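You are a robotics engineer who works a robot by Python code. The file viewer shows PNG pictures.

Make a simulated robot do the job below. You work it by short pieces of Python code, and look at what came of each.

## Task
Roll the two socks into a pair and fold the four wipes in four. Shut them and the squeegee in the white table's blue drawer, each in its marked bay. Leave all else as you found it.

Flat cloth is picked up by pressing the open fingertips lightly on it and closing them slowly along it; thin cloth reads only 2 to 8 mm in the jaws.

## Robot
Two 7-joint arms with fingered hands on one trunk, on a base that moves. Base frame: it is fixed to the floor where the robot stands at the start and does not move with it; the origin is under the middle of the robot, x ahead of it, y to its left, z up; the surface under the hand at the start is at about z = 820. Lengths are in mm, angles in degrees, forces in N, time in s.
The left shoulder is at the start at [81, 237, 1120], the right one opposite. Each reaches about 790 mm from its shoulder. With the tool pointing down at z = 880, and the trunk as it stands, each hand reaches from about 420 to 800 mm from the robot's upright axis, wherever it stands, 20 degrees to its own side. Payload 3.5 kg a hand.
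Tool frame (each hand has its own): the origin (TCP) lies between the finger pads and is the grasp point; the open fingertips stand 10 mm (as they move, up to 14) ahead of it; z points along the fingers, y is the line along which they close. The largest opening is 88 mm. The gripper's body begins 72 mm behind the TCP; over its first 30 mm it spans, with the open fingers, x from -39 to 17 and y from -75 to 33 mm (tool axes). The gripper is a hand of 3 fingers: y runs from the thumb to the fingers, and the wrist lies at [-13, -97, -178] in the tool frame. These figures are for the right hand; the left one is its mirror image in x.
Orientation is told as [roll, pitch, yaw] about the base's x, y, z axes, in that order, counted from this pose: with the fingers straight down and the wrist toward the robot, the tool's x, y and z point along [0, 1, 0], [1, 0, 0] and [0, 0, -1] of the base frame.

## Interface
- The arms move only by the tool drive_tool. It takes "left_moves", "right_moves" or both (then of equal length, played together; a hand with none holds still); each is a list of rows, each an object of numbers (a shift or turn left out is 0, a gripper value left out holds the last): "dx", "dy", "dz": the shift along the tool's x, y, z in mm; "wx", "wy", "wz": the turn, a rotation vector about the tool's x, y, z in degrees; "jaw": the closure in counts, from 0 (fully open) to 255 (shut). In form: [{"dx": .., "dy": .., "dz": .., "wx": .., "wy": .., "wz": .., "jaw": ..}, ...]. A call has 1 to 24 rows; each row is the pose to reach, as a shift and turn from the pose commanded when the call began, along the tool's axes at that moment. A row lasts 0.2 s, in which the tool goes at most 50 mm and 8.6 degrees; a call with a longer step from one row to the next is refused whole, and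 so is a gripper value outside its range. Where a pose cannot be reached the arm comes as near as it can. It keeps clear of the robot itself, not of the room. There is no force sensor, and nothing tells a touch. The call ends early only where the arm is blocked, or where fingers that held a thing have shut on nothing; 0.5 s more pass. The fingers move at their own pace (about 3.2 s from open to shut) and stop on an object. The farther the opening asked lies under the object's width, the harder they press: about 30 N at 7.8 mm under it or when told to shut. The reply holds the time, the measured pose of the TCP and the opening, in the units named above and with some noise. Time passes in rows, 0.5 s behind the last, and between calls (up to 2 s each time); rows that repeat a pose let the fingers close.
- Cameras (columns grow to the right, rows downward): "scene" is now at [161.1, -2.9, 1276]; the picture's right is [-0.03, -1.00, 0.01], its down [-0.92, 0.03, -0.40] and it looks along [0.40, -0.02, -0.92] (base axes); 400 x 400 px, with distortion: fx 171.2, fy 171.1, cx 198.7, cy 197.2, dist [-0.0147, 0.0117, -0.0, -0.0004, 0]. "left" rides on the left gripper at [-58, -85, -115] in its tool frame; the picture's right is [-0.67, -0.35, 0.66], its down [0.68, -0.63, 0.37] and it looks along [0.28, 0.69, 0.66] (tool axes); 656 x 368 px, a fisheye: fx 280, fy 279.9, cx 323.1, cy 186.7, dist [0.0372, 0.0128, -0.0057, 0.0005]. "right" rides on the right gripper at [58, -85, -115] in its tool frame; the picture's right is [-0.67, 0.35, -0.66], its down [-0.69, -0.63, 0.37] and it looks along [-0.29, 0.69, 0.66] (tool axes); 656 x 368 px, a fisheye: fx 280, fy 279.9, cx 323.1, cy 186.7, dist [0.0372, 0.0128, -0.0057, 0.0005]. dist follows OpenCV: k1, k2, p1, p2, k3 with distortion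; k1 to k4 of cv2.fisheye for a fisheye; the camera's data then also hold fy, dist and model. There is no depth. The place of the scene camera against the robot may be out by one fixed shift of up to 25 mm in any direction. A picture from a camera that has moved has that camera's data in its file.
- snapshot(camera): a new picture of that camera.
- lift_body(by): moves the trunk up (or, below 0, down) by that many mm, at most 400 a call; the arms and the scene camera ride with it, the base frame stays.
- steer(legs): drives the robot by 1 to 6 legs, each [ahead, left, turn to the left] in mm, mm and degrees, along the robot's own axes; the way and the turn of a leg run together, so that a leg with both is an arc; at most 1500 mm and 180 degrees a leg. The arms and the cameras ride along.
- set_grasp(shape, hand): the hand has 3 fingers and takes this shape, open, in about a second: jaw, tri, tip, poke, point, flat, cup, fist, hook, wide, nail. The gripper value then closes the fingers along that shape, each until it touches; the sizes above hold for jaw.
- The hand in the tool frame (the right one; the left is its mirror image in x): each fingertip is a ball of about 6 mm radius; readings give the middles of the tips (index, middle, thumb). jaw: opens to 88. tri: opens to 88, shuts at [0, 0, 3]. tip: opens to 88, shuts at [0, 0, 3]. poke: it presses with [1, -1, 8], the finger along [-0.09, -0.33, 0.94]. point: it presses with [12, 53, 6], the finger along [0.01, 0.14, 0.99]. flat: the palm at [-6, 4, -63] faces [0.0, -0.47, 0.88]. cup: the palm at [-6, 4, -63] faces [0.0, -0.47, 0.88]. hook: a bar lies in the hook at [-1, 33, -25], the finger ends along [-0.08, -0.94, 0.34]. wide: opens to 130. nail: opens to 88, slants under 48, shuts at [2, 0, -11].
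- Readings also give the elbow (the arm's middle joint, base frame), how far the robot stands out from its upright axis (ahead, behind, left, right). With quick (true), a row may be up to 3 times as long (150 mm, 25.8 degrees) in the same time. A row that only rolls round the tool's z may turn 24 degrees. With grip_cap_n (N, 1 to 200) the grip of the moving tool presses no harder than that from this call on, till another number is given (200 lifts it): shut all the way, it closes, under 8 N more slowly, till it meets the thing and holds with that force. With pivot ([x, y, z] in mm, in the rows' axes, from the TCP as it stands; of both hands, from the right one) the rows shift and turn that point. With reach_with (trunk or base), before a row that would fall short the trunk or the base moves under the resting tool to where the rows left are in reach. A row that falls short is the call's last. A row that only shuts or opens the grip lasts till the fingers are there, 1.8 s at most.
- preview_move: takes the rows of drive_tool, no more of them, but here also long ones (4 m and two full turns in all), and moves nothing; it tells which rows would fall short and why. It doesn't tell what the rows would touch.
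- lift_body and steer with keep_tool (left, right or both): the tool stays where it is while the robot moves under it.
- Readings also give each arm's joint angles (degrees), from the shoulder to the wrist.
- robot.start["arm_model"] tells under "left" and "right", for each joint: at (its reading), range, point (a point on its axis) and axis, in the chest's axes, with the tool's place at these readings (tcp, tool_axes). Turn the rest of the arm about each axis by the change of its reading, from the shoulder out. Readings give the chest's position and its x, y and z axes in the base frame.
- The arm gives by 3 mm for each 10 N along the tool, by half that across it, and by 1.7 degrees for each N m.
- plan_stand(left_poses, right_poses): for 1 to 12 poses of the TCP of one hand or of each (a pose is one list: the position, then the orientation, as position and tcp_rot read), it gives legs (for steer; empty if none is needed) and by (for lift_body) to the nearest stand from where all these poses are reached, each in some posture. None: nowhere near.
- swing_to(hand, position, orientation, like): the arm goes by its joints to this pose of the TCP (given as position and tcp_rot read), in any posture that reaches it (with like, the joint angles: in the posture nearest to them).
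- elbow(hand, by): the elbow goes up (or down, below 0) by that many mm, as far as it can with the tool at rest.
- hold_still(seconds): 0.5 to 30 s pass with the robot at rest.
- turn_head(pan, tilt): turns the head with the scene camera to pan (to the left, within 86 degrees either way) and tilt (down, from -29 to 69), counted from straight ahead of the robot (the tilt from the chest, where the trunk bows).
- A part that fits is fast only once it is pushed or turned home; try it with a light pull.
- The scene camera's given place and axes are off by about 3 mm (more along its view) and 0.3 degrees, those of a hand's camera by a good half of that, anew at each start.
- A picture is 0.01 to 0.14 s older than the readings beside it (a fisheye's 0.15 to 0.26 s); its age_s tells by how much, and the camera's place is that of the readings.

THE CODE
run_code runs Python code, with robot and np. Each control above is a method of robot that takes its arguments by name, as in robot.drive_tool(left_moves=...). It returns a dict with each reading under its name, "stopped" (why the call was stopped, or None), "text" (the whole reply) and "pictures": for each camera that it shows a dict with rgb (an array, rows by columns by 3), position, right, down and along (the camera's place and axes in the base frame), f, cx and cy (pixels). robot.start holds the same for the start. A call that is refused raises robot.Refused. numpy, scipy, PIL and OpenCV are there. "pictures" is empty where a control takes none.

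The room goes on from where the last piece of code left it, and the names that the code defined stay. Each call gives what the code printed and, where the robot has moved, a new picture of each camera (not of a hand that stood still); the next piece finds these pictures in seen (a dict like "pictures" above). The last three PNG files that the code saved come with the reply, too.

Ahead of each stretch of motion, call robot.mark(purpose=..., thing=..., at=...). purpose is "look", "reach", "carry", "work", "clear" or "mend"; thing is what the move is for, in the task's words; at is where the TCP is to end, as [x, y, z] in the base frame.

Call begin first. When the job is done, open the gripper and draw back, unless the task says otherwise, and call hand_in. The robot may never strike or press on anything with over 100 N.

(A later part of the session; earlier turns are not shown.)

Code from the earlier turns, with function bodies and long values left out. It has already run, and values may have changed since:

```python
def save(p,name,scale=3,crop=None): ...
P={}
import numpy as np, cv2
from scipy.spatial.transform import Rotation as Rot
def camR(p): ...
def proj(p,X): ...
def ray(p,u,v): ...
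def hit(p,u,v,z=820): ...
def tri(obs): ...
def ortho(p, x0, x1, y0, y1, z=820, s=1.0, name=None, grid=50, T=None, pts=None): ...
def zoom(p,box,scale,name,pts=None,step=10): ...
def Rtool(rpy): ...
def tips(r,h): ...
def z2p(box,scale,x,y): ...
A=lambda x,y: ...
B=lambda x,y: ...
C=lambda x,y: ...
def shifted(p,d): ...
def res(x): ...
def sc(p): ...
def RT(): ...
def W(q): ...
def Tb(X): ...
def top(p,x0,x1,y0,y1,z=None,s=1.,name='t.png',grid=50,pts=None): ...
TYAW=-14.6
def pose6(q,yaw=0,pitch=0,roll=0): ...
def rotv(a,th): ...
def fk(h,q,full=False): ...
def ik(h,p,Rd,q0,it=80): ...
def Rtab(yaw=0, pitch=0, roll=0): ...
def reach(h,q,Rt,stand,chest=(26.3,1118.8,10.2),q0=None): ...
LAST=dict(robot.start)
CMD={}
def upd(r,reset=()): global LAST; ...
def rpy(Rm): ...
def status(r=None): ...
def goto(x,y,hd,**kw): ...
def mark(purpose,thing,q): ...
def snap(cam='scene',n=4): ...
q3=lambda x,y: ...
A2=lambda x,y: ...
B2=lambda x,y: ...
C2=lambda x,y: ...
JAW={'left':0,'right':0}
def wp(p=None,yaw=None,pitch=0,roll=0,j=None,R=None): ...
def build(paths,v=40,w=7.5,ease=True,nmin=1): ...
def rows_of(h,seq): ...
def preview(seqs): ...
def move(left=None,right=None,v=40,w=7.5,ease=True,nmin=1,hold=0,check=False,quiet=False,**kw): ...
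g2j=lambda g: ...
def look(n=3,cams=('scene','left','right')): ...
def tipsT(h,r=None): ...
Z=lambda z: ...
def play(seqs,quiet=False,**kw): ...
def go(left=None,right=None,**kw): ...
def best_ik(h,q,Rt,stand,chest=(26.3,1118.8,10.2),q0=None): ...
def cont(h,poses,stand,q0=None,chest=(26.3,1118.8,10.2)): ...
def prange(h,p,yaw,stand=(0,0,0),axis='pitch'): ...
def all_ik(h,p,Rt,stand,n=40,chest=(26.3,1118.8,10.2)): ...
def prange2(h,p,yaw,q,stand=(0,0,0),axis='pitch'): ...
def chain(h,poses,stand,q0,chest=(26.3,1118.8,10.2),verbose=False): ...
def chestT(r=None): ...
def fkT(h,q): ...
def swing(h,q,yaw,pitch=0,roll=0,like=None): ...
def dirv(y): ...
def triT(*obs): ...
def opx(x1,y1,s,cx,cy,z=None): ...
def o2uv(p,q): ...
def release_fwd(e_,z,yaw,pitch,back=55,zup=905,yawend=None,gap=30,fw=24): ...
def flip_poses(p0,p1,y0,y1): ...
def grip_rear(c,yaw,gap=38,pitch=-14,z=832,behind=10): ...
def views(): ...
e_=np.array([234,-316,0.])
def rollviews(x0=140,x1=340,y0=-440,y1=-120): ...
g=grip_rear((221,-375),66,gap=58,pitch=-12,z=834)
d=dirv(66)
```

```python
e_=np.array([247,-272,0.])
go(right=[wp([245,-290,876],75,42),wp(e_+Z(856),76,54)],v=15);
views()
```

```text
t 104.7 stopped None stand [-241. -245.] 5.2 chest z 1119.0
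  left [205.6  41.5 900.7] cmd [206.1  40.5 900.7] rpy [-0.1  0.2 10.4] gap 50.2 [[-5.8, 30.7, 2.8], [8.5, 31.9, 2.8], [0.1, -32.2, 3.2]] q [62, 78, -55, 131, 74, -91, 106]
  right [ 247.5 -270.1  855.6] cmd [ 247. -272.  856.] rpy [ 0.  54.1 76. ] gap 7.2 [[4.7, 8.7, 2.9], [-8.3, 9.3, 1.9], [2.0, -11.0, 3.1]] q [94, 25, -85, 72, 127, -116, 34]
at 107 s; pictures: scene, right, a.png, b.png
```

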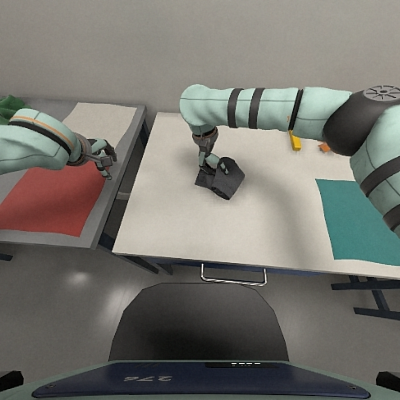

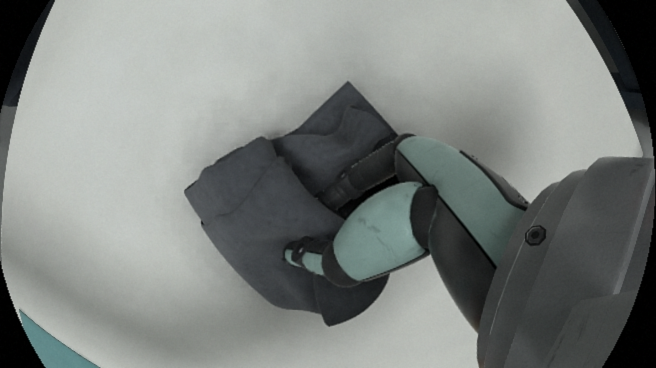

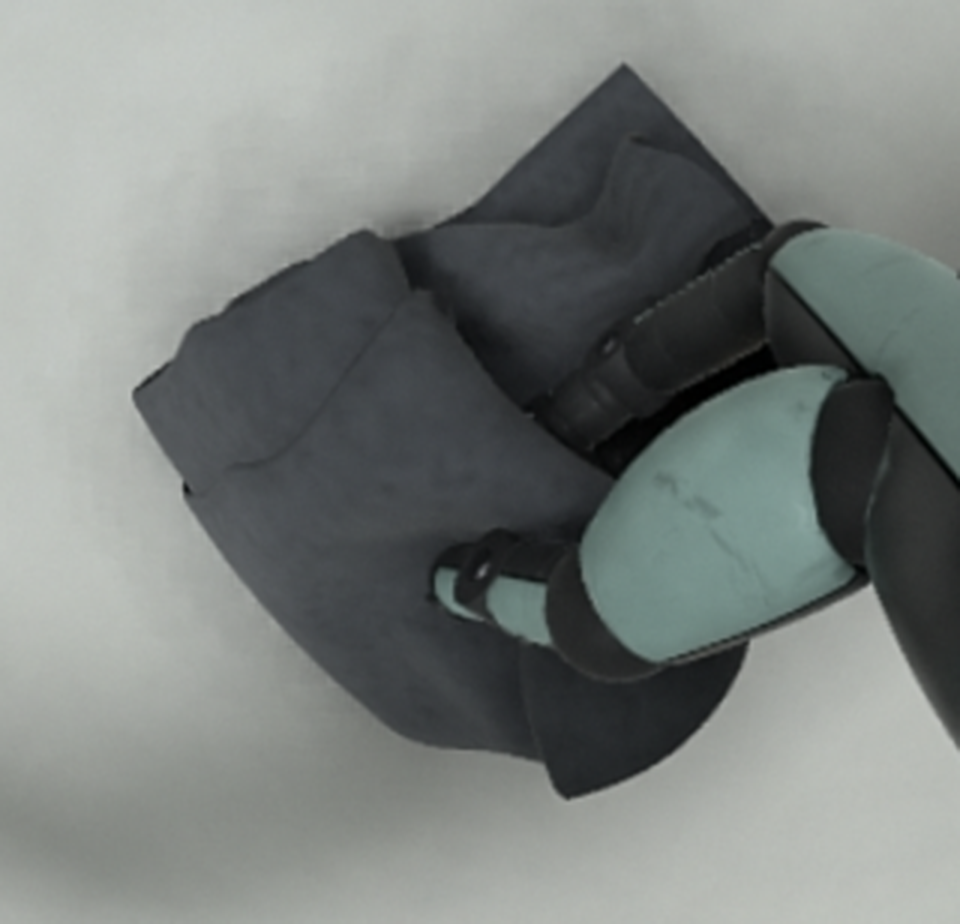

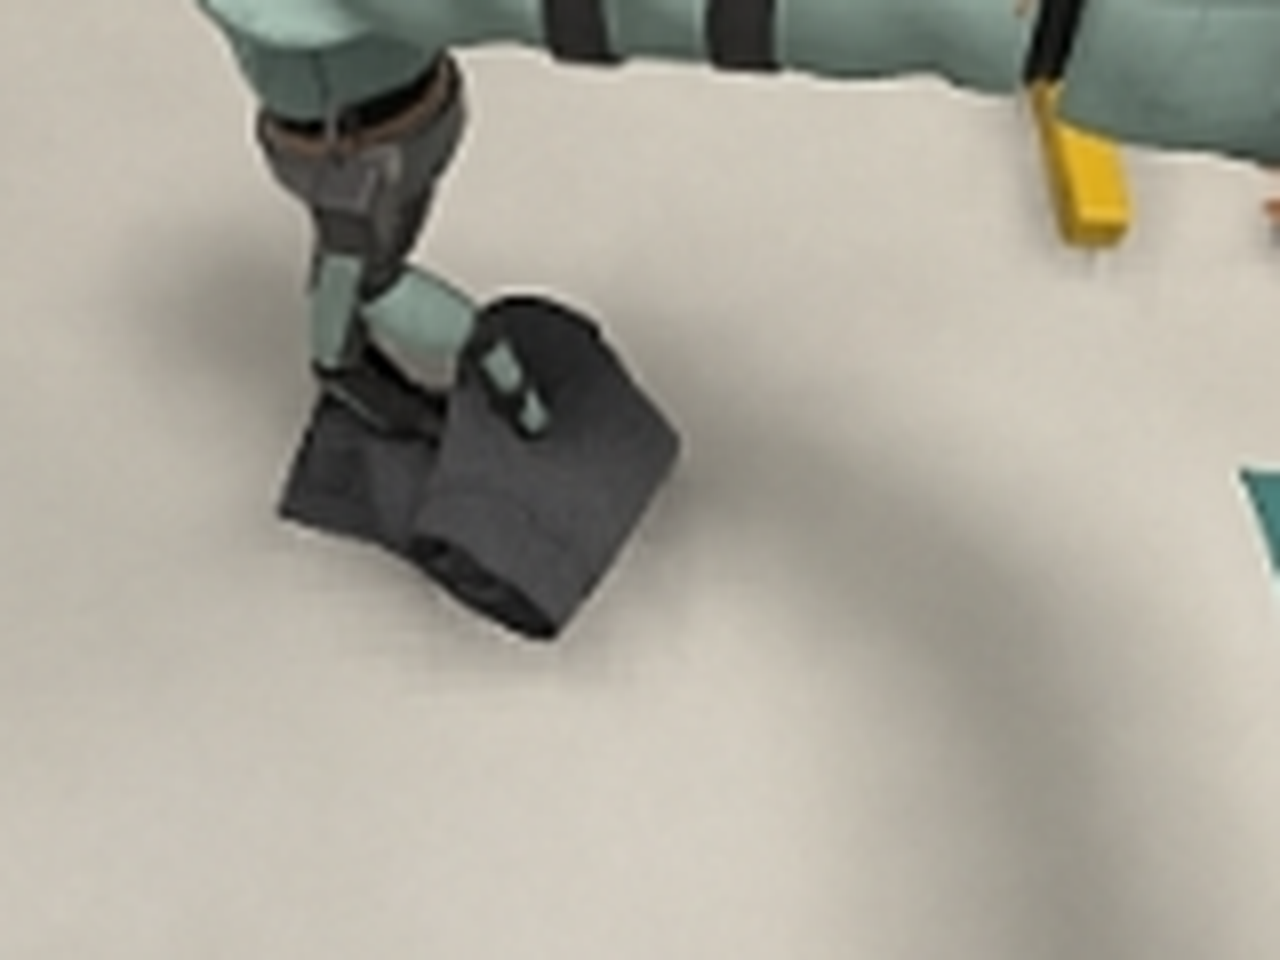

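```python
release_fwd(e_,857,76,46,back=25,yawend=72,zup=912,gap=34,fw=28)
P['e']=look(cams=('scene','right'))
rollviews()
```

```text
t 111.3 stopped None stand [-241. -245.] 5.2 chest z 1118.7
  left [205.8  41.1 900.7] cmd [206.1  40.5 900.7] rpy [-0.1  0.2 10.4] gap 50.2 [[-5.8, 30.7, 2.8], [8.5, 31.9, 2.8], [0.1, -32.2, 3.2]] q [62, 78, -55, 131, 74, -91, 105]
  right [ 241.6 -294.9  911.7] cmd [ 241.  -296.3  912. ] rpy [-0.1  0.  71.8] gap 54.2 [[5.0, 33.1, 3.0], [-9.9, 32.8, 2.5], [-0.1, -34.2, 3.0]] q [66, 58, -50, 113, 101, -72, 17]
at 111 s; pictures: scene, right, a.png, b.png, c.png
```

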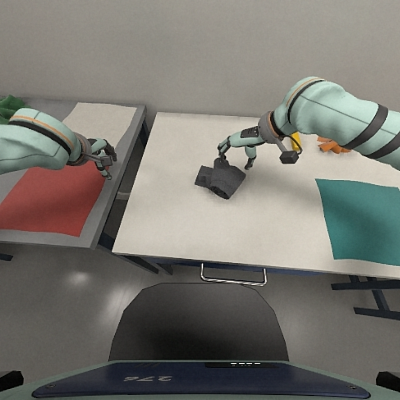

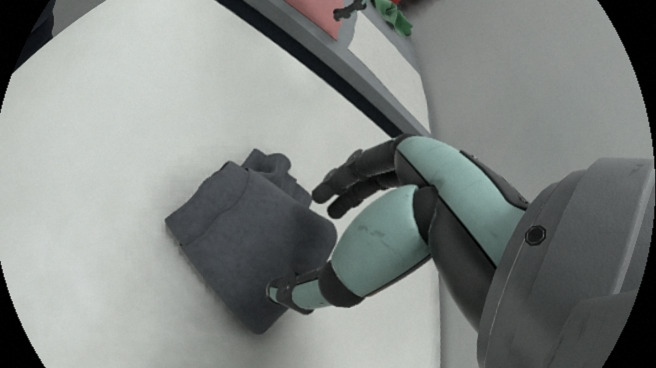

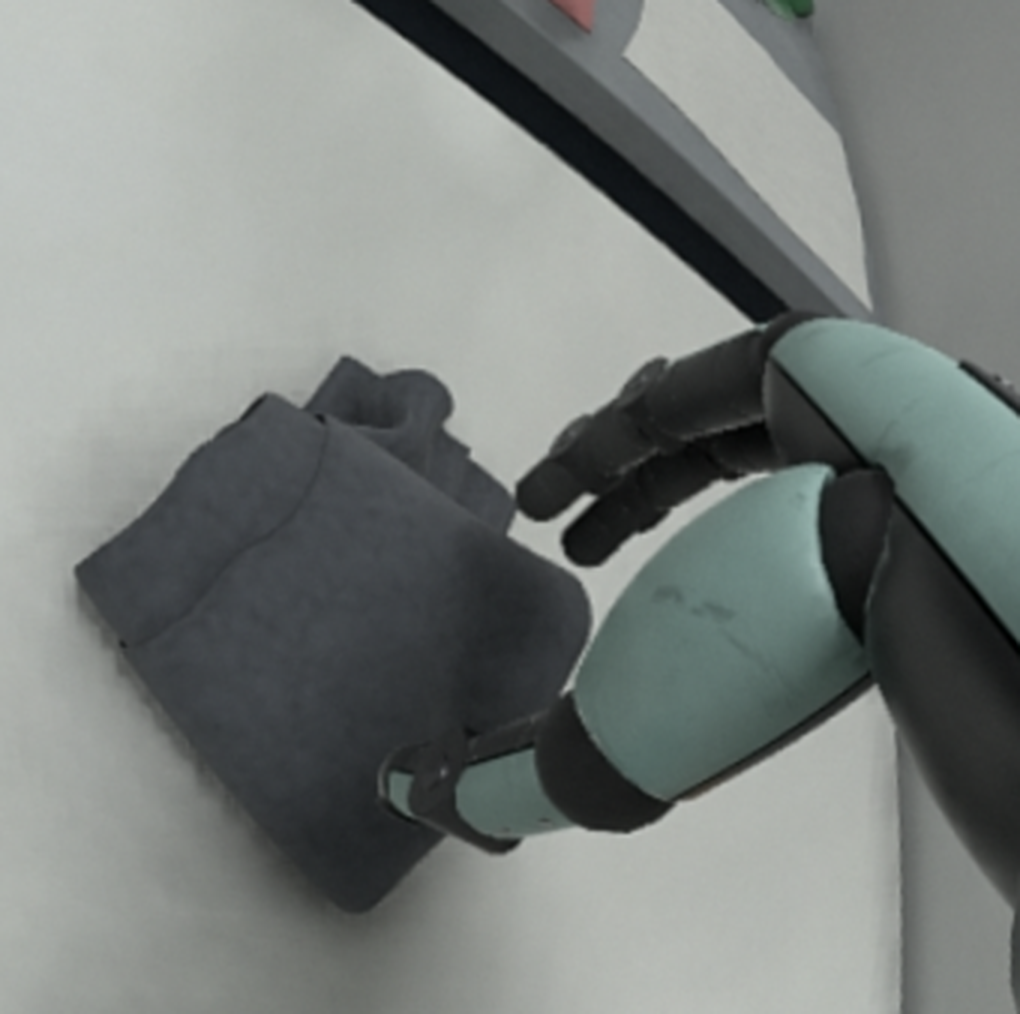

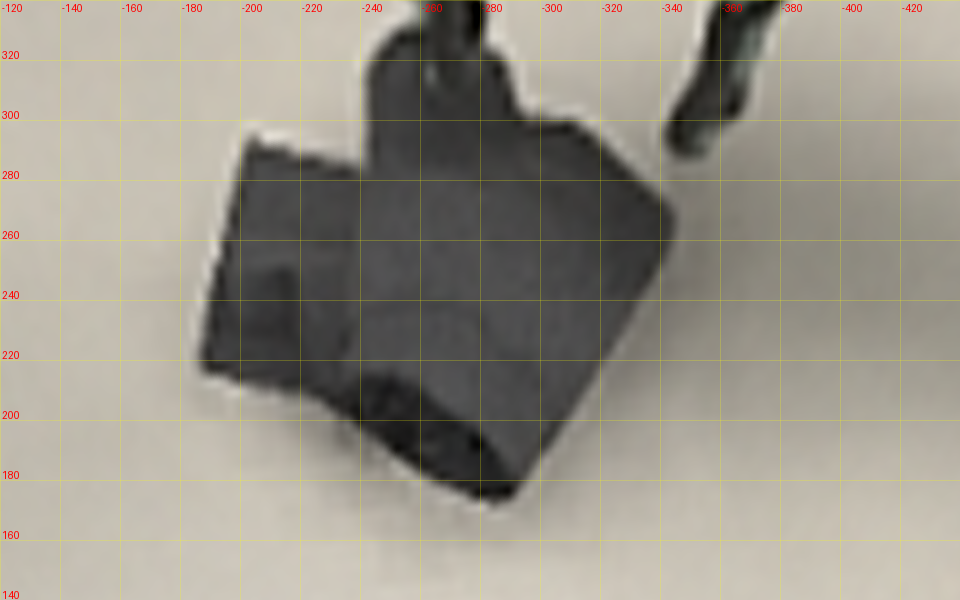

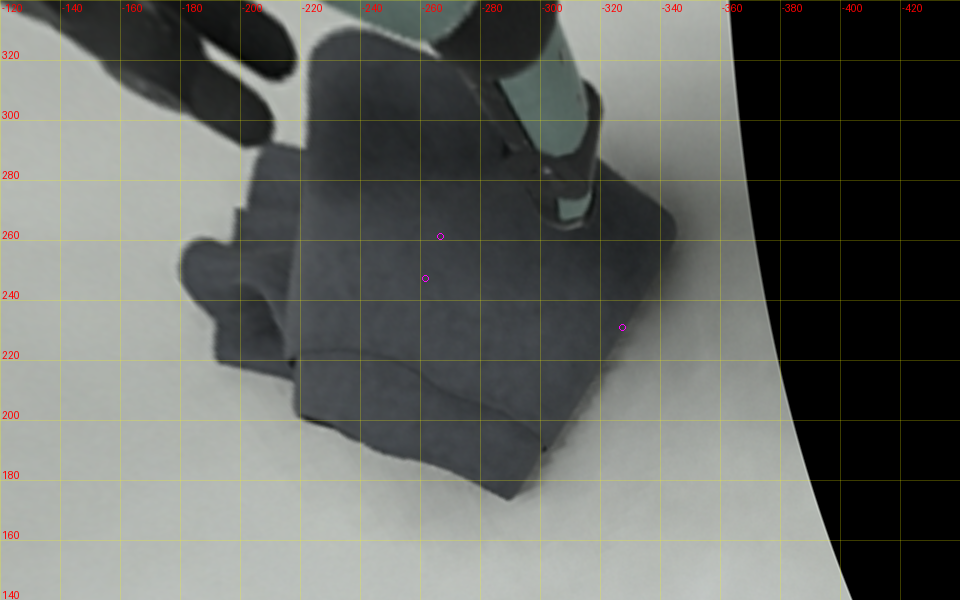

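```python
g=grip_rear((227,-322),70,gap=62,pitch=-12,z=835); d=dirv(70); print(g)
go(right=[wp(g+d*3+Z(860),70,0),wp(g+dirv(72)*30+Z(880),73,26)],v=15);
views()
```

```text
down [ 236.  -296.9  836.7]
gap 14.4 [ 236.7 -295.5  838.2]
[ 235.95800732 -297.38807716    0.        ]
t 120.1 stopped None stand [-241. -245.] 5.2 chest z 1118.7
  left [205.6  41.2 900.9] cmd [206.1  40.5 900.7] rpy [-0.1  0.2 10.4] gap 50.2 [[-5.8, 30.7, 2.8], [8.5, 31.9, 2.8], [0.1, -32.2, 3.2]] q [62, 78, -55, 131, 74, -91, 105]
  right [ 245.9 -267.9  880.1] cmd [ 245.2 -268.9  880. ] rpy [ 0.1 26.  72.8] gap 9.1 [[4.6, 11.3, 3.2], [-9.2, 10.3, 2.1], [0.9, -8.7, 1.8]] q [83, 42, -67, 96, 111, -95, 30]
at 120 s; pictures: scene, right, c.png, a.png, b.png
```

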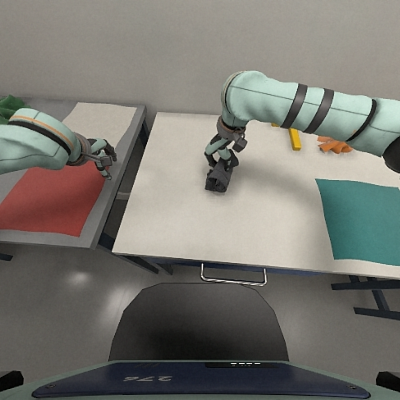

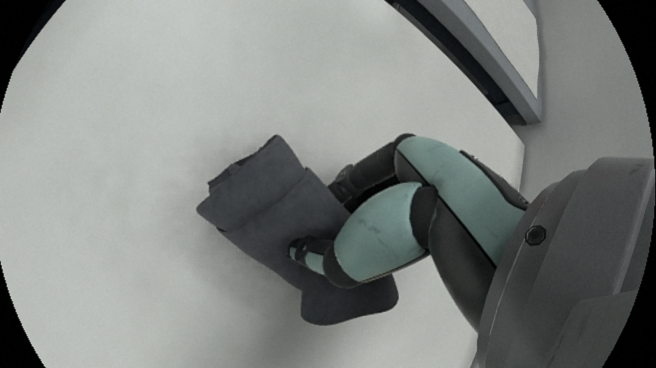

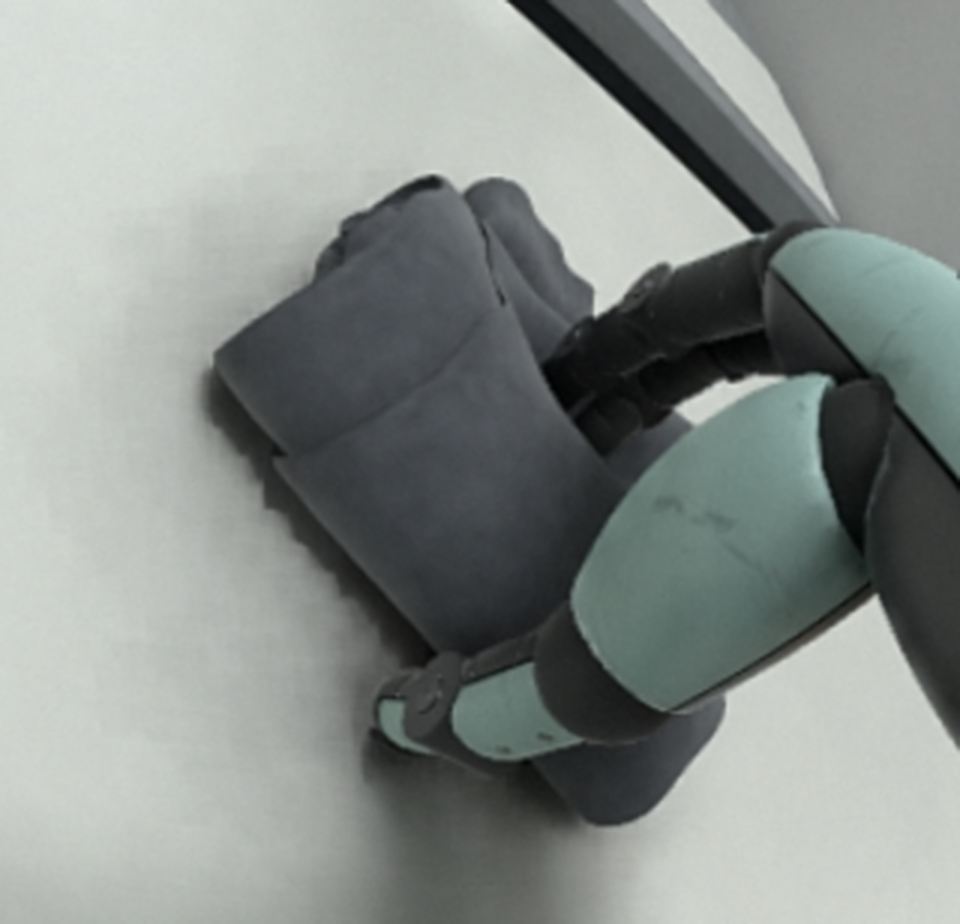

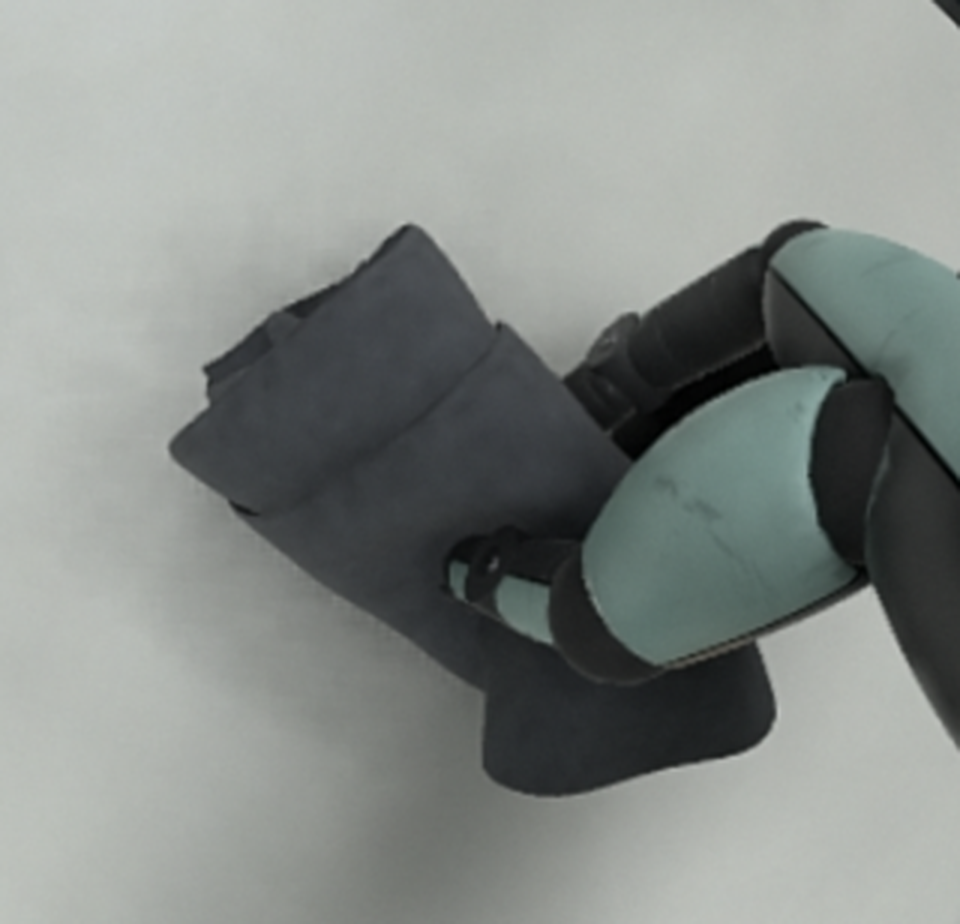

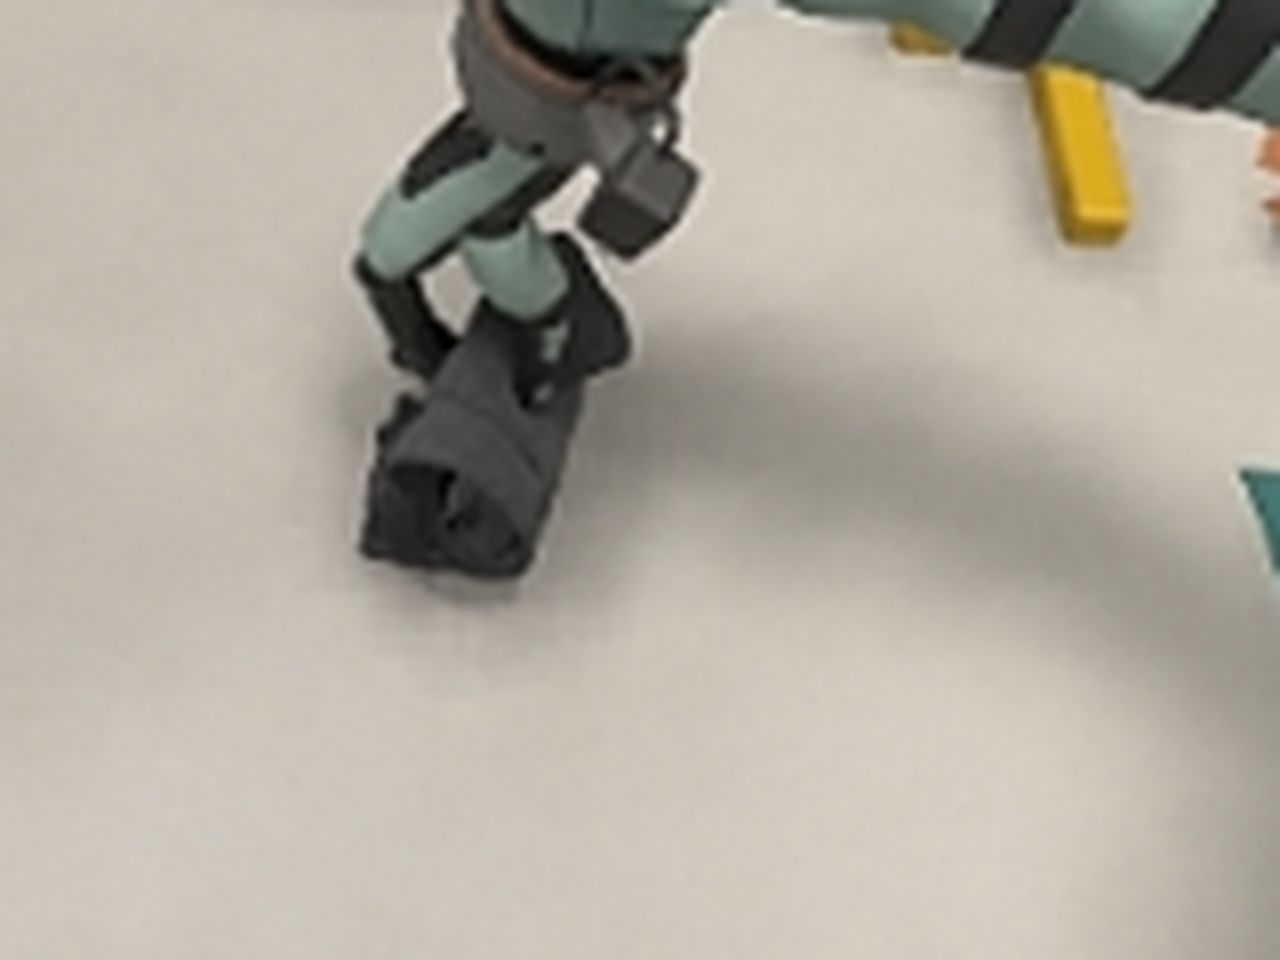

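```python
e_=np.array([251,-243,0.])
go(right=[wp([248,-256,872],75,43),wp(e_+Z(854),76,54)],v=15);
views()
mark('clear','rolled socks',[270,-330,930])
d=dirv(76)
go(right=[wp(e_+Z(860),76,48,j=g2j(36))],ease=False,hold=1,quiet=True)
go(right=[wp(e_+d*28+Z(868),76,43,j=g2j(42)),wp(e_+d*30+Z(900),74,28,j=g2j(46)),wp([265,-320,935],50,5)],v=28)
P['e']=look(cams=('scene','right'))
save(P['e']['right'],'a.png',3,(60,0,400,368))
top(P['e']['scene'],140,340,-380,-120,z=835,s=3,name='b.png',grid=20);
```

```text
t 121.6 stopped None stand [-241. -245.] 5.2 chest z 1118.7
  left [205.5  41.4 900.8] cmd [206.1  40.5 900.7] rpy [-0.1  0.2 10.4] gap 50.2 [[-5.8, 30.7, 2.8], [8.5, 31.9, 2.8], [0.1, -32.2, 3.2]] q [62, 78, -55, 131, 74, -92, 106]
  right [ 252.4 -241.2  853.8] cmd [ 251. -243.  854.] rpy [-0.1 54.4 76. ] gap 7.7 [[5.0, 10.9, 2.6], [-9.3, 10.4, 2.0], [0.2, -10.0, 2.5]] q [95, 18, -83, 63, 127, -117, 32]
t 127.0 stopped None stand [-241. -245.] 5.2 chest z 1118.6
  left [205.7  41.  900.8] cmd [206.1  40.5 900.7] rpy [-0.1  0.2 10.4] gap 50.2 [[-5.8, 30.7, 2.8], [8.5, 31.9, 2.8], [0.1, -32.2, 3.2]] q [62, 78, -55, 131, 74, -91, 105]
  right [ 265.5 -319.   934.4] cmd [ 265. -320.  935.] rpy [-0.1  5.  50. ] gap 45.1 [[4.9, 27.8, 4.1], [-8.9, 28.4, 3.1], [0.1, -29.1, 3.0]] q [74, 62, -56, 113, 96, -78, 45]
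at 127 s; pictures: scene, right, a.png, b.png
```

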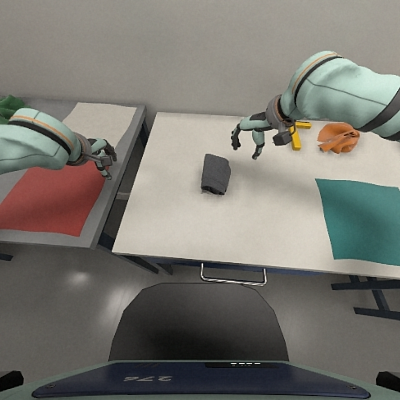

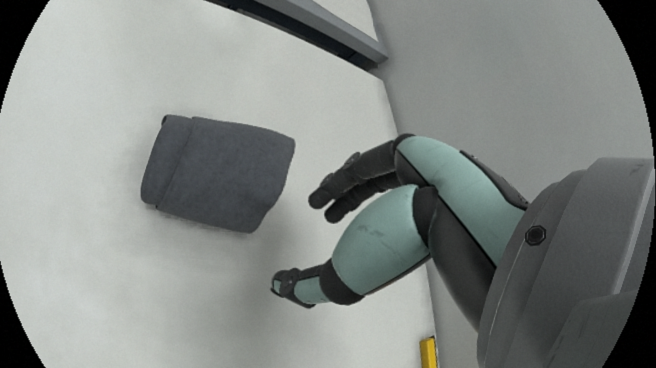

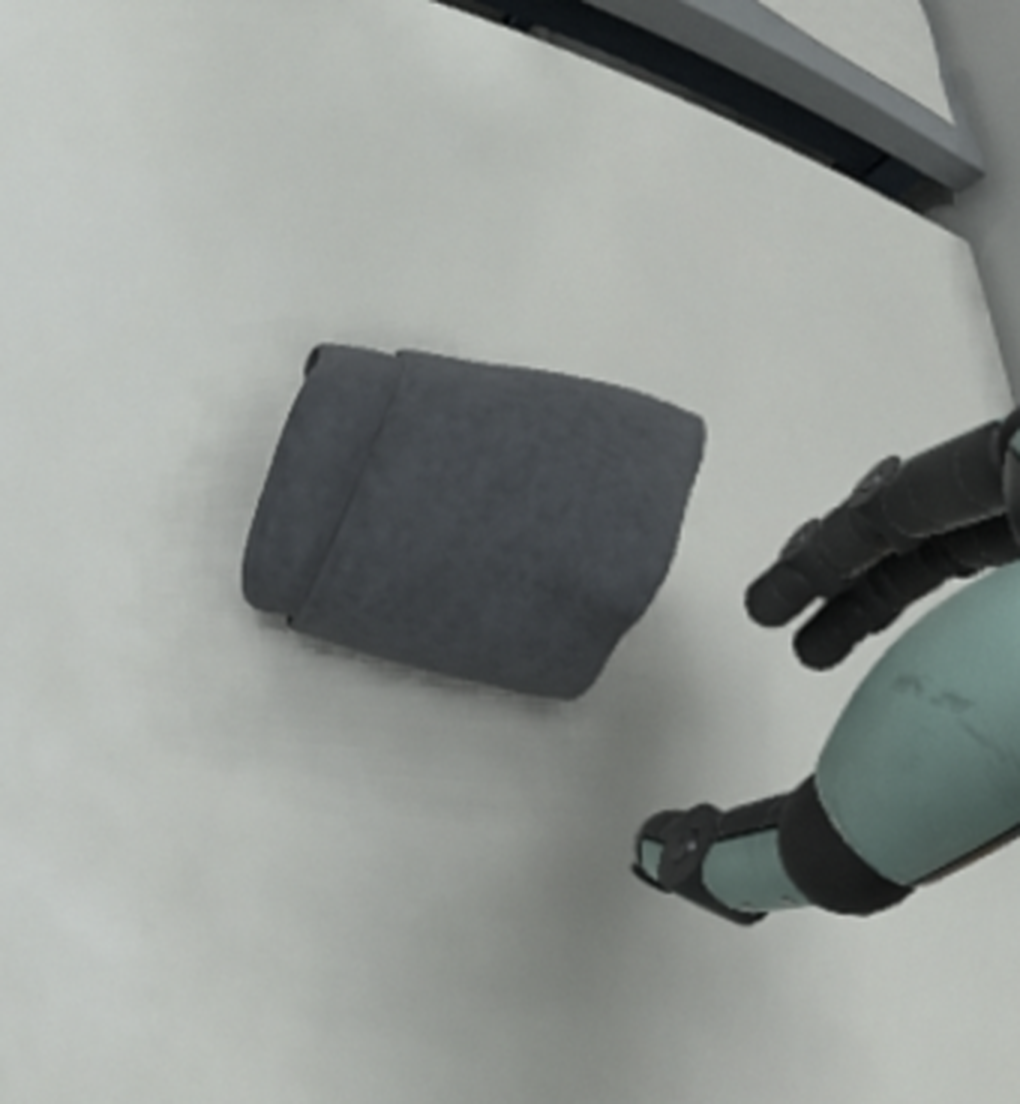

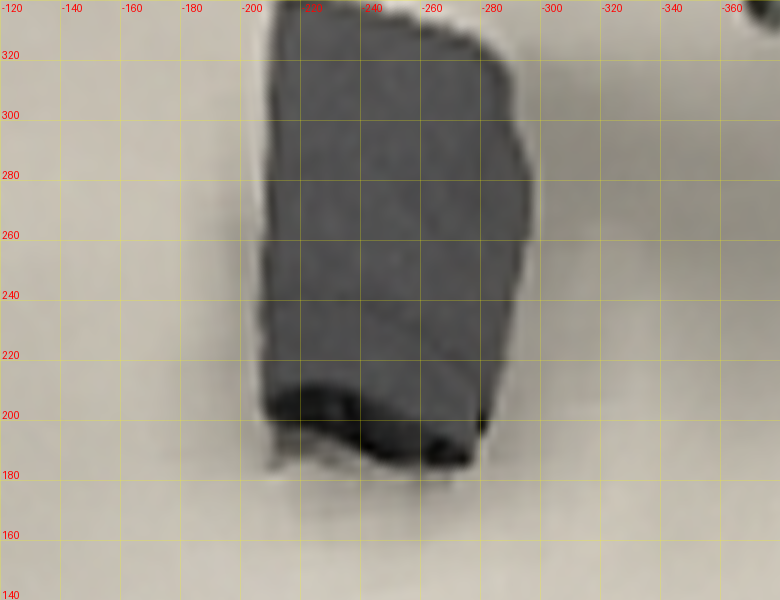

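```python
mark('reach','teal wipe',[265,-790,850])
goto(-410,-680,0); status()
P['f']=look()
top(P['f']['scene'],-30,600,-1160,-420,z=821,s=1.8,name='a.png',grid=50);
```

```text
t 129.6 stopped None stand [-417. -668.] 0.1 chest z 1118.6
  left [  56.6 -431.1  901.3] cmd [  56.6 -431.1  901.3] rpy [0.1 0.2 5.6] gap 50.2 [[-5.8, 30.7, 2.8], [8.5, 31.9, 2.8], [0.1, -32.2, 3.2]] q [62, 78, -55, 131, 74, -91, 105]
  right [  86.  -794.8  934.3] cmd [  86.  -794.8  934.3] rpy [ 0.   5.  45.3] gap 45.1 [[4.9, 27.8, 4.1], [-8.9, 28.4, 3.1], [0.1, -29.1, 3.0]] q [75, 62, -56, 113, 96, -78, 45]
at 130 s; pictures: scene, right, left, a.png
```

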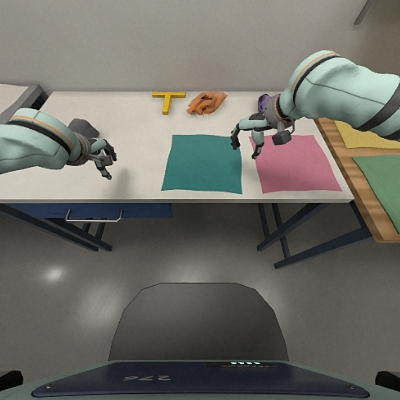

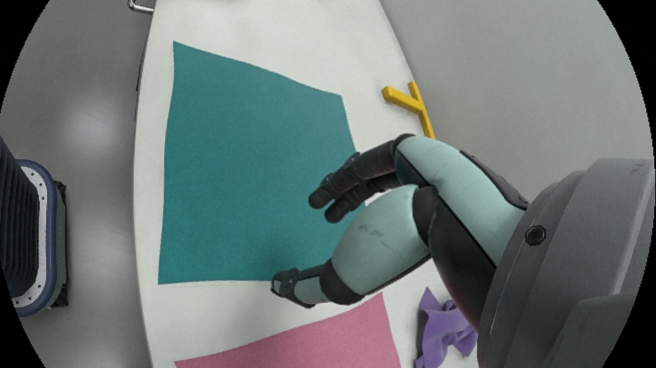

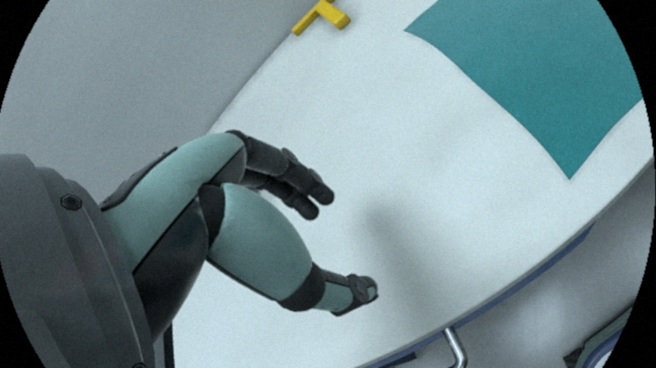

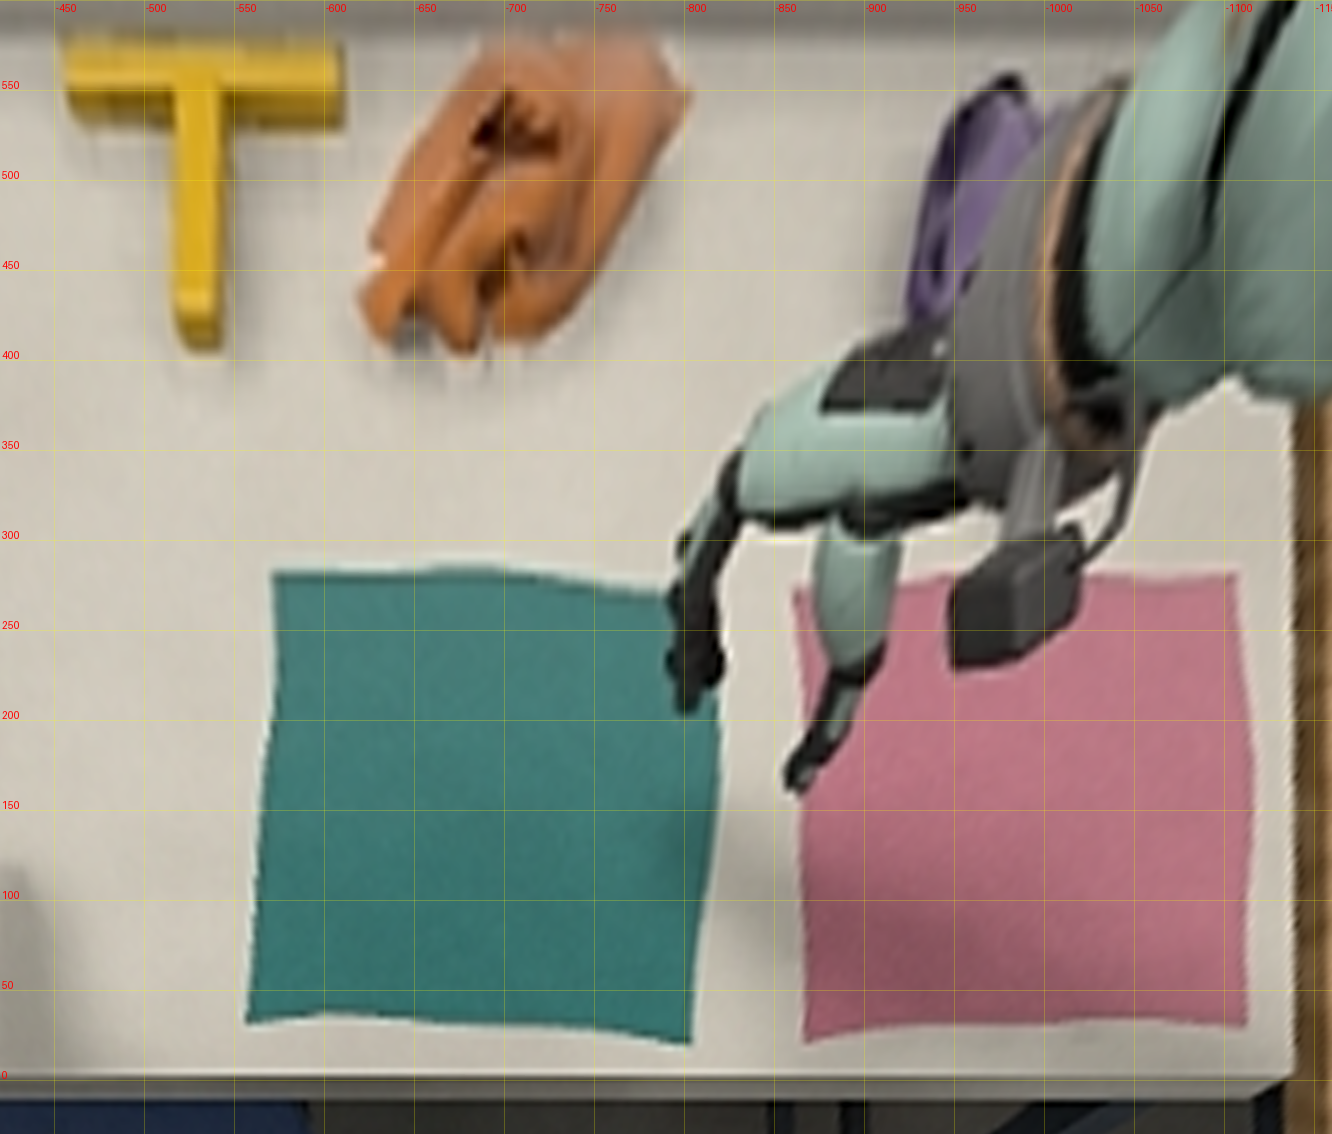

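```python
HUE={'teal':(80,100,70),'pink':(160,180,45),'orange':(5,20,80),'purple':(120,145,50)}
def seg(p,col,x0,x1,y0,y1,z=821,s=2):
    im=ortho(sc(p),x0,x1,y0,y1,z,s,None,0,W); hsv=cv2.cvtColor(cv2.GaussianBlur(im,(3,3),0),cv2.COLOR_RGB2HSV); a,b,smin=HUE[col]
    m=((hsv[...,0]>=a)&(hsv[...,0]<=b)&(hsv[...,1]>smin)&(hsv[...,2]>25)).astype(np.uint8)
    m=cv2.morphologyEx(m,cv2.MORPH_OPEN,np.ones((3,3),np.uint8))
    cs,_=cv2.findContours(m,cv2.RETR_EXTERNAL,cv2.CHAIN_APPROX_NONE)
    if not cs: return None
    c=max(cs,key=cv2.contourArea)[:,0,:].astype(float)
    return np.stack([x1-c[:,1]/s,y1-c[:,0]/s],1)
def corners(c,yaw=0):
    out={}
    for k,a in(('FL',45),('FR',-45),('NL',135),('NR',-135)):
        out[k]=np.round(c[np.argmax(c@dirv(a+yaw)[:2])],1)
    return out
for cam in('scene','left','right'):
    print(cam,corners(seg(P['f'][cam],'teal',-20,330,-850,-520)))
print(corners(seg(P['f']['scene'],'pink',-20,330,-1130,-830)))
def chk(h,poses,q0=None):
    b=LAST['robot x, y, heading']; st=(*Tb([b[0],b[1],0])[:2],b[2]-TYAW)
    return chain(h,poses,st,LAST[h+'_joint angles'] if q0 is None else q0,verbose=True)
chk('left',[([272,-588,830],Rtab(-2,0)),([160,-582,930],Rtab(-2,-15)),([48,-574,835],Rtab(-2,-30)),([15,-574,845],Rtab(-2,-30))])
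chk('right',[([261,-798,830],Rtab(-2,0)),([150,-792,930],Rtab(-2,-15)),([38,-785,835],Rtab(-2,-30)),([5,-785,845],Rtab(-2,-30))])
```

```text
scene {'FL': array([ 279. , -575.5]), 'FR': array([ 267.5, -794.5]), 'NL': array([  34. , -558.5]), 'NR': array([  22.5, -802.5])}
left {'FL': array([ 284.5, -579.5]), 'FR': array([ 285. , -640.5]), 'NL': array([  29.5, -562. ]), 'NR': array([  31., -651.])}
right {'FL': array([ 273.5, -580. ]), 'FR': array([ 268. , -753.5]), 'NL': array([  30.5, -562.5]), 'NR': array([  18., -808.])}
{'FL': array([ 273., -918.]), 'FR': array([  278.5, -1104.5]), 'NL': array([  25. , -867.5]), 'NR': array([   32., -1110.])}
[ 272 -588  830] [ 0.  0. -2.] [ 78.  27. -62.  58.  63. -71.  70.] 0.1
[ 160 -582  930] [  0. -15.  -2.] [ 73.  46. -59. 111.  57. -98. 105.] 0.0
[  48 -574  835] [  0. -30.  -2.] [  53.   45.  -74.  129.   19. -109.  125.] 0.0
[  15 -574  845] [  0. -30.  -2.] [  49.   45.  -74.  135.   20. -117.  126.] 0.0
[ 261 -798  830] [ 0.  0. -2.] [ 75.  36. -62.  68.  64. -73.  76.] 0.0
[ 150 -792  930] [  0. -15.  -2.] [  72.   52.  -60.  116.   59. -100.  110.] 0.0
[  38 -785  835] [  0. -30.  -2.] [  52.   48.  -76.  132.   22. -116.  132.] 0.0
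[   5 -785  845] [  0. -30.  -2.] [  48.   47.  -75.  138.   23. -124.  133.] 0.0
at 130 s; pictures: none, as the robot has not moved
```

```python
mark('reach','teal wipe far corners',[268,-595,830])
go([wp([190,-540,890],0,j=g2j(30)),wp([268,-594,852],-2,j=g2j(24))],[wp([190,-800,900],15,j=g2j(30)),wp([259,-803,852],-2,j=g2j(24))])
def handview(h,c,r=60,z=821,name='a.png',s=6,p=None):
    p=p or snap(h,3); top(p,c[0]-r,c[0]+r,c[1]-r,c[1]+r,z=z,s=s,name=name,grid=10,pts=tipsT(h)); return p
pl=handview('left',(265,-590),name='a.png'); pr=handview('right',(255,-805),name='b.png'); print(tipsT('left'),tipsT('right'))
```

```text
t 132.2 stopped None stand [-420. -670.] 0.3 chest z 1118.5
  left [ 269.5 -592.4  851.7] cmd [ 268. -594.  852.] rpy [ 0.1 -0.2 -1.8] gap 26.2 [[-5.0, 17.5, 3.6], [9.3, 16.7, 2.1], [0.8, -18.9, 1.8]] q [79, 29, -60, 64, 65, -76, 74]
  right [ 259.6 -800.7  852.1] cmd [ 259. -803.  852.] rpy [-0.1  0.1 -1.8] gap 25.0 [[4.3, 17.5, 3.3], [-9.0, 18.4, 3.2], [-0.2, -18.0, 1.6]] q [77, 38, -62, 72, 67, -77, 78]
[[ 286.80627694 -597.96439537  848.15238723]
 [ 286.45044704 -583.64879437  849.67454133]
 [ 250.60022786 -591.02686306  849.83543665]] [[ 277.26877847 -796.97965691  848.76196191]
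 [ 277.75079097 -810.30117586  848.88360364]
 [ 241.64807391 -800.35947736  850.53176985]]
at 132 s; pictures: scene, right, left, a.png, b.png
```

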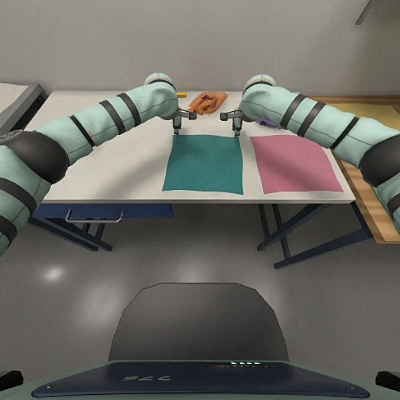

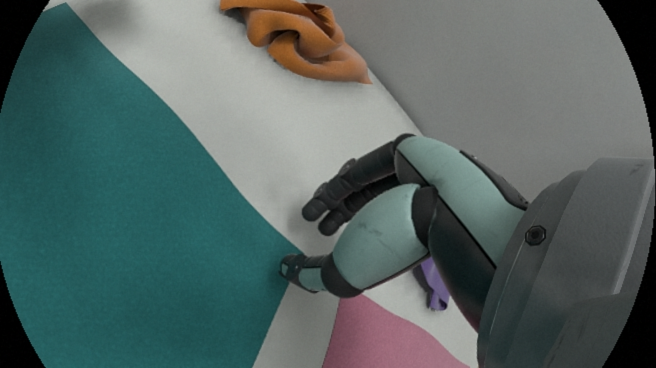

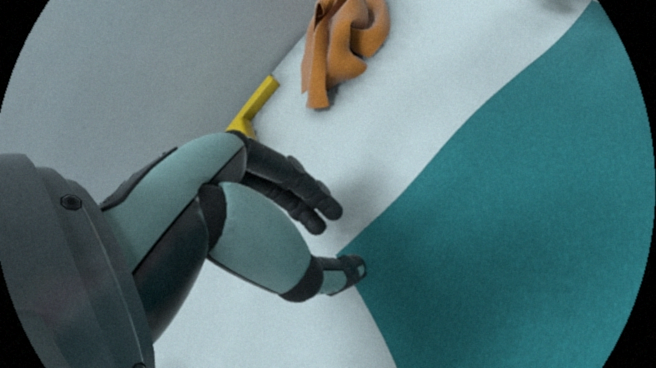

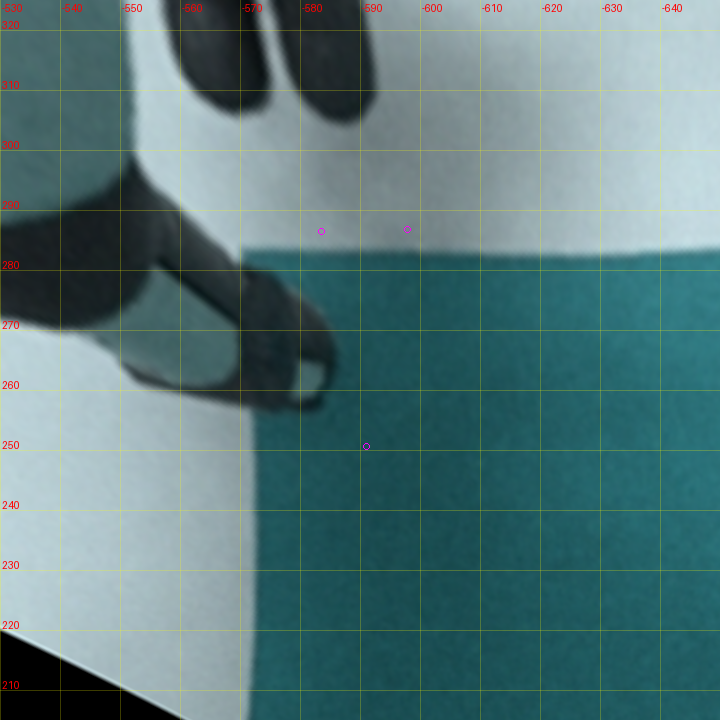

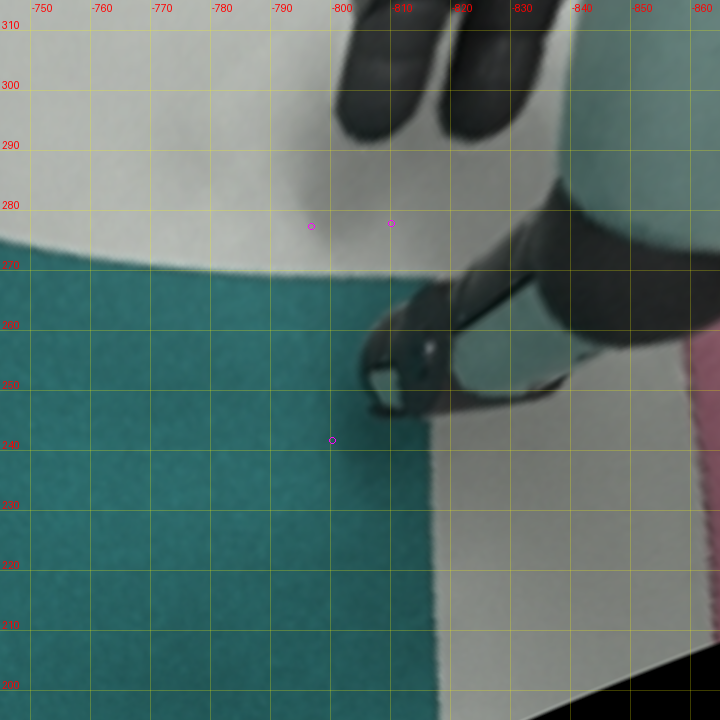

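```python
def resync(hs=('left','right')):
    for h in hs: CMD[h]=(Tb(LAST[h+'_position']),RT().T@Rtool(LAST[h+'_tcp_rot']))
r=robot.snapshot(camera='scene'); print([k for k in r])
for h in('left','right'): CMD[h]=(CMD[h][0]+np.array([1.0,1.8,0]),Rot.from_euler('z',0.2,degrees=True).as_matrix()@CMD[h][1])
go([wp([271,-591,827.5],-2,-3.5)],[wp([258,-799,827.5],-2,-3.5)],v=12)
go([wp(j=255)],[wp(j=255)],ease=False)
P['f']=look()
def hz(h,name,P_=None):
    p=(P_ or P['f'])[h]; save(p,name,3,(200,130,460,340) if h=='right' else (200,130,460,340))
hz('left','a.png'); hz('right','b.png')
print(corners(seg(P['f']['scene'],'teal',-20,330,-850,-520)))
```

```text
['stopped', 'text', 'taken', 'pictures']
t 133.5 stopped None stand [-420. -670.] 0.3 chest z 1118.8
  left [ 270.6 -591.8  831.3] cmd [ 271.  -591.   827.5] rpy [-0.2 -3.6 -2.2] gap 26.6 [[-5.0, 17.5, 3.6], [9.3, 16.7, 2.1], [0.8, -18.9, 1.8]] q [76, 29, -62, 64, 58, -70, 75]
  right [ 256.2 -798.1  829.5] cmd [ 258.  -799.   827.5] rpy [ 0.1 -3.3 -2.3] gap 25.2 [[4.3, 17.5, 3.3], [-9.0, 18.4, 3.2], [-0.2, -17.8, 2.5]] q [74, 38, -63, 74, 59, -74, 82]
STOPPED stopped in row 5 (left hand): the held thing left the tool; the commanded pose is now the measured one []
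t 136.8 stopped stopped in row 5 (left hand): the held thing left the tool; the commanded pose is now the measured one stand [-420. -670.] 0.3 chest z 1118.4
  left [ 272.2 -591.7  830.4] cmd [ 272.2 -591.7  830.4] rpy [-0.2 -3.6 -2.2] gap 0.0 [[-4.8, -0.7, 2.3], [10.2, -1.4, 3.8], [0.7, 5.5, 1.1]] q [76, 29, -62, 65, 58, -71, 75]
  right [ 257.7 -798.3  827.2] cmd [ 257.7 -798.3  827.2] rpy [ 0.1 -3.2 -2.3] gap 0.0 [[4.8, -3.5, 1.1], [-9.1, -5.6, -0.2], [-2.6, 12.1, -2.0]] q [74, 38, -63, 74, 59, -74, 82]
Traceback (most recent call last):
  File "code52", line 7, in <module>
    go([wp(j=255)],[wp(j=255)],ease=False)
    ~~^^^^^^^^^^^^^^^^^^^^^^^^^^^^^^^^^^^^
  File "code23", line 24, in go
    return _move(left,right,**kw)
  File "code14", line 60, in move
    return play(seqs,quiet,**kw)
  File "code23", line 14, in play
    print('STOPPED',r['stopped'],[(k,r[k]) for k in odd]); upd(r,tuple(seqs)); status(); raise RuntimeError('stopped')
                                                                                         ^^^^^^^^^^^^^^^^^^^^^^^^^^^^^
RuntimeError: stopped
at 137 s; pictures: scene, right, left
```

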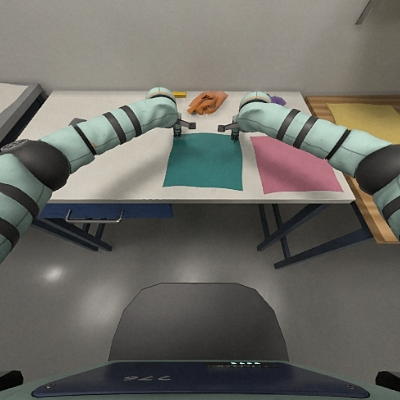

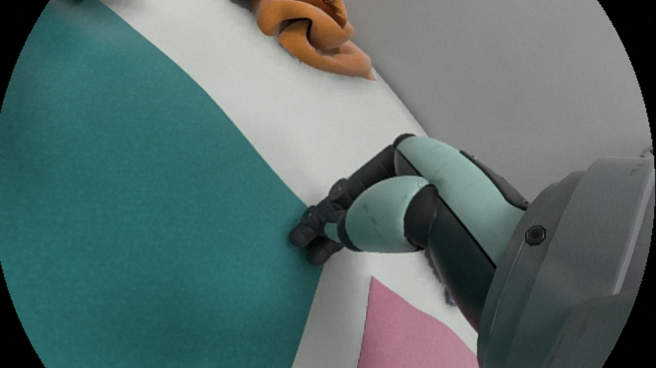

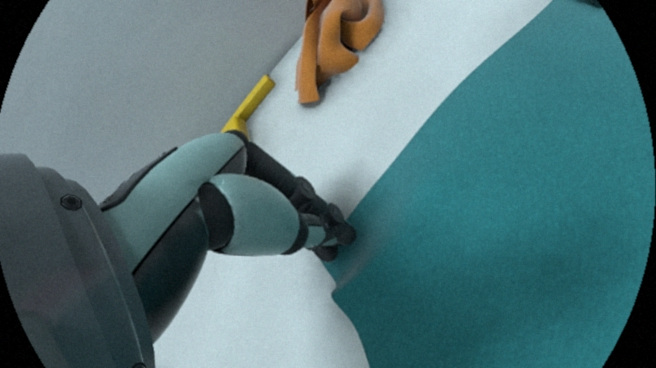

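```python
P['f']=look()
def hz(h,name,P_=None,box=(220,140,440,330),s=4):
    p=(P_ or P['f'])[h]; save(p,name,s,box)
hz('left','a.png'); hz('right','b.png')
top(P['f']['scene'],-10,350,-860,-520,z=821,s=2.5,name='c.png',grid=20);
print(corners(seg(P['f']['scene'],'teal',-20,330,-850,-520)))
print(JAW)
```

```text
{'FL': array([ 276.5, -577. ]), 'FR': array([ 285.5, -793. ]), 'NL': array([  49.5, -562.5]), 'NR': array([  41.5, -806.5])}
{'left': 255, 'right': 255}
at 141 s; pictures: a.png, b.png, c.png
```

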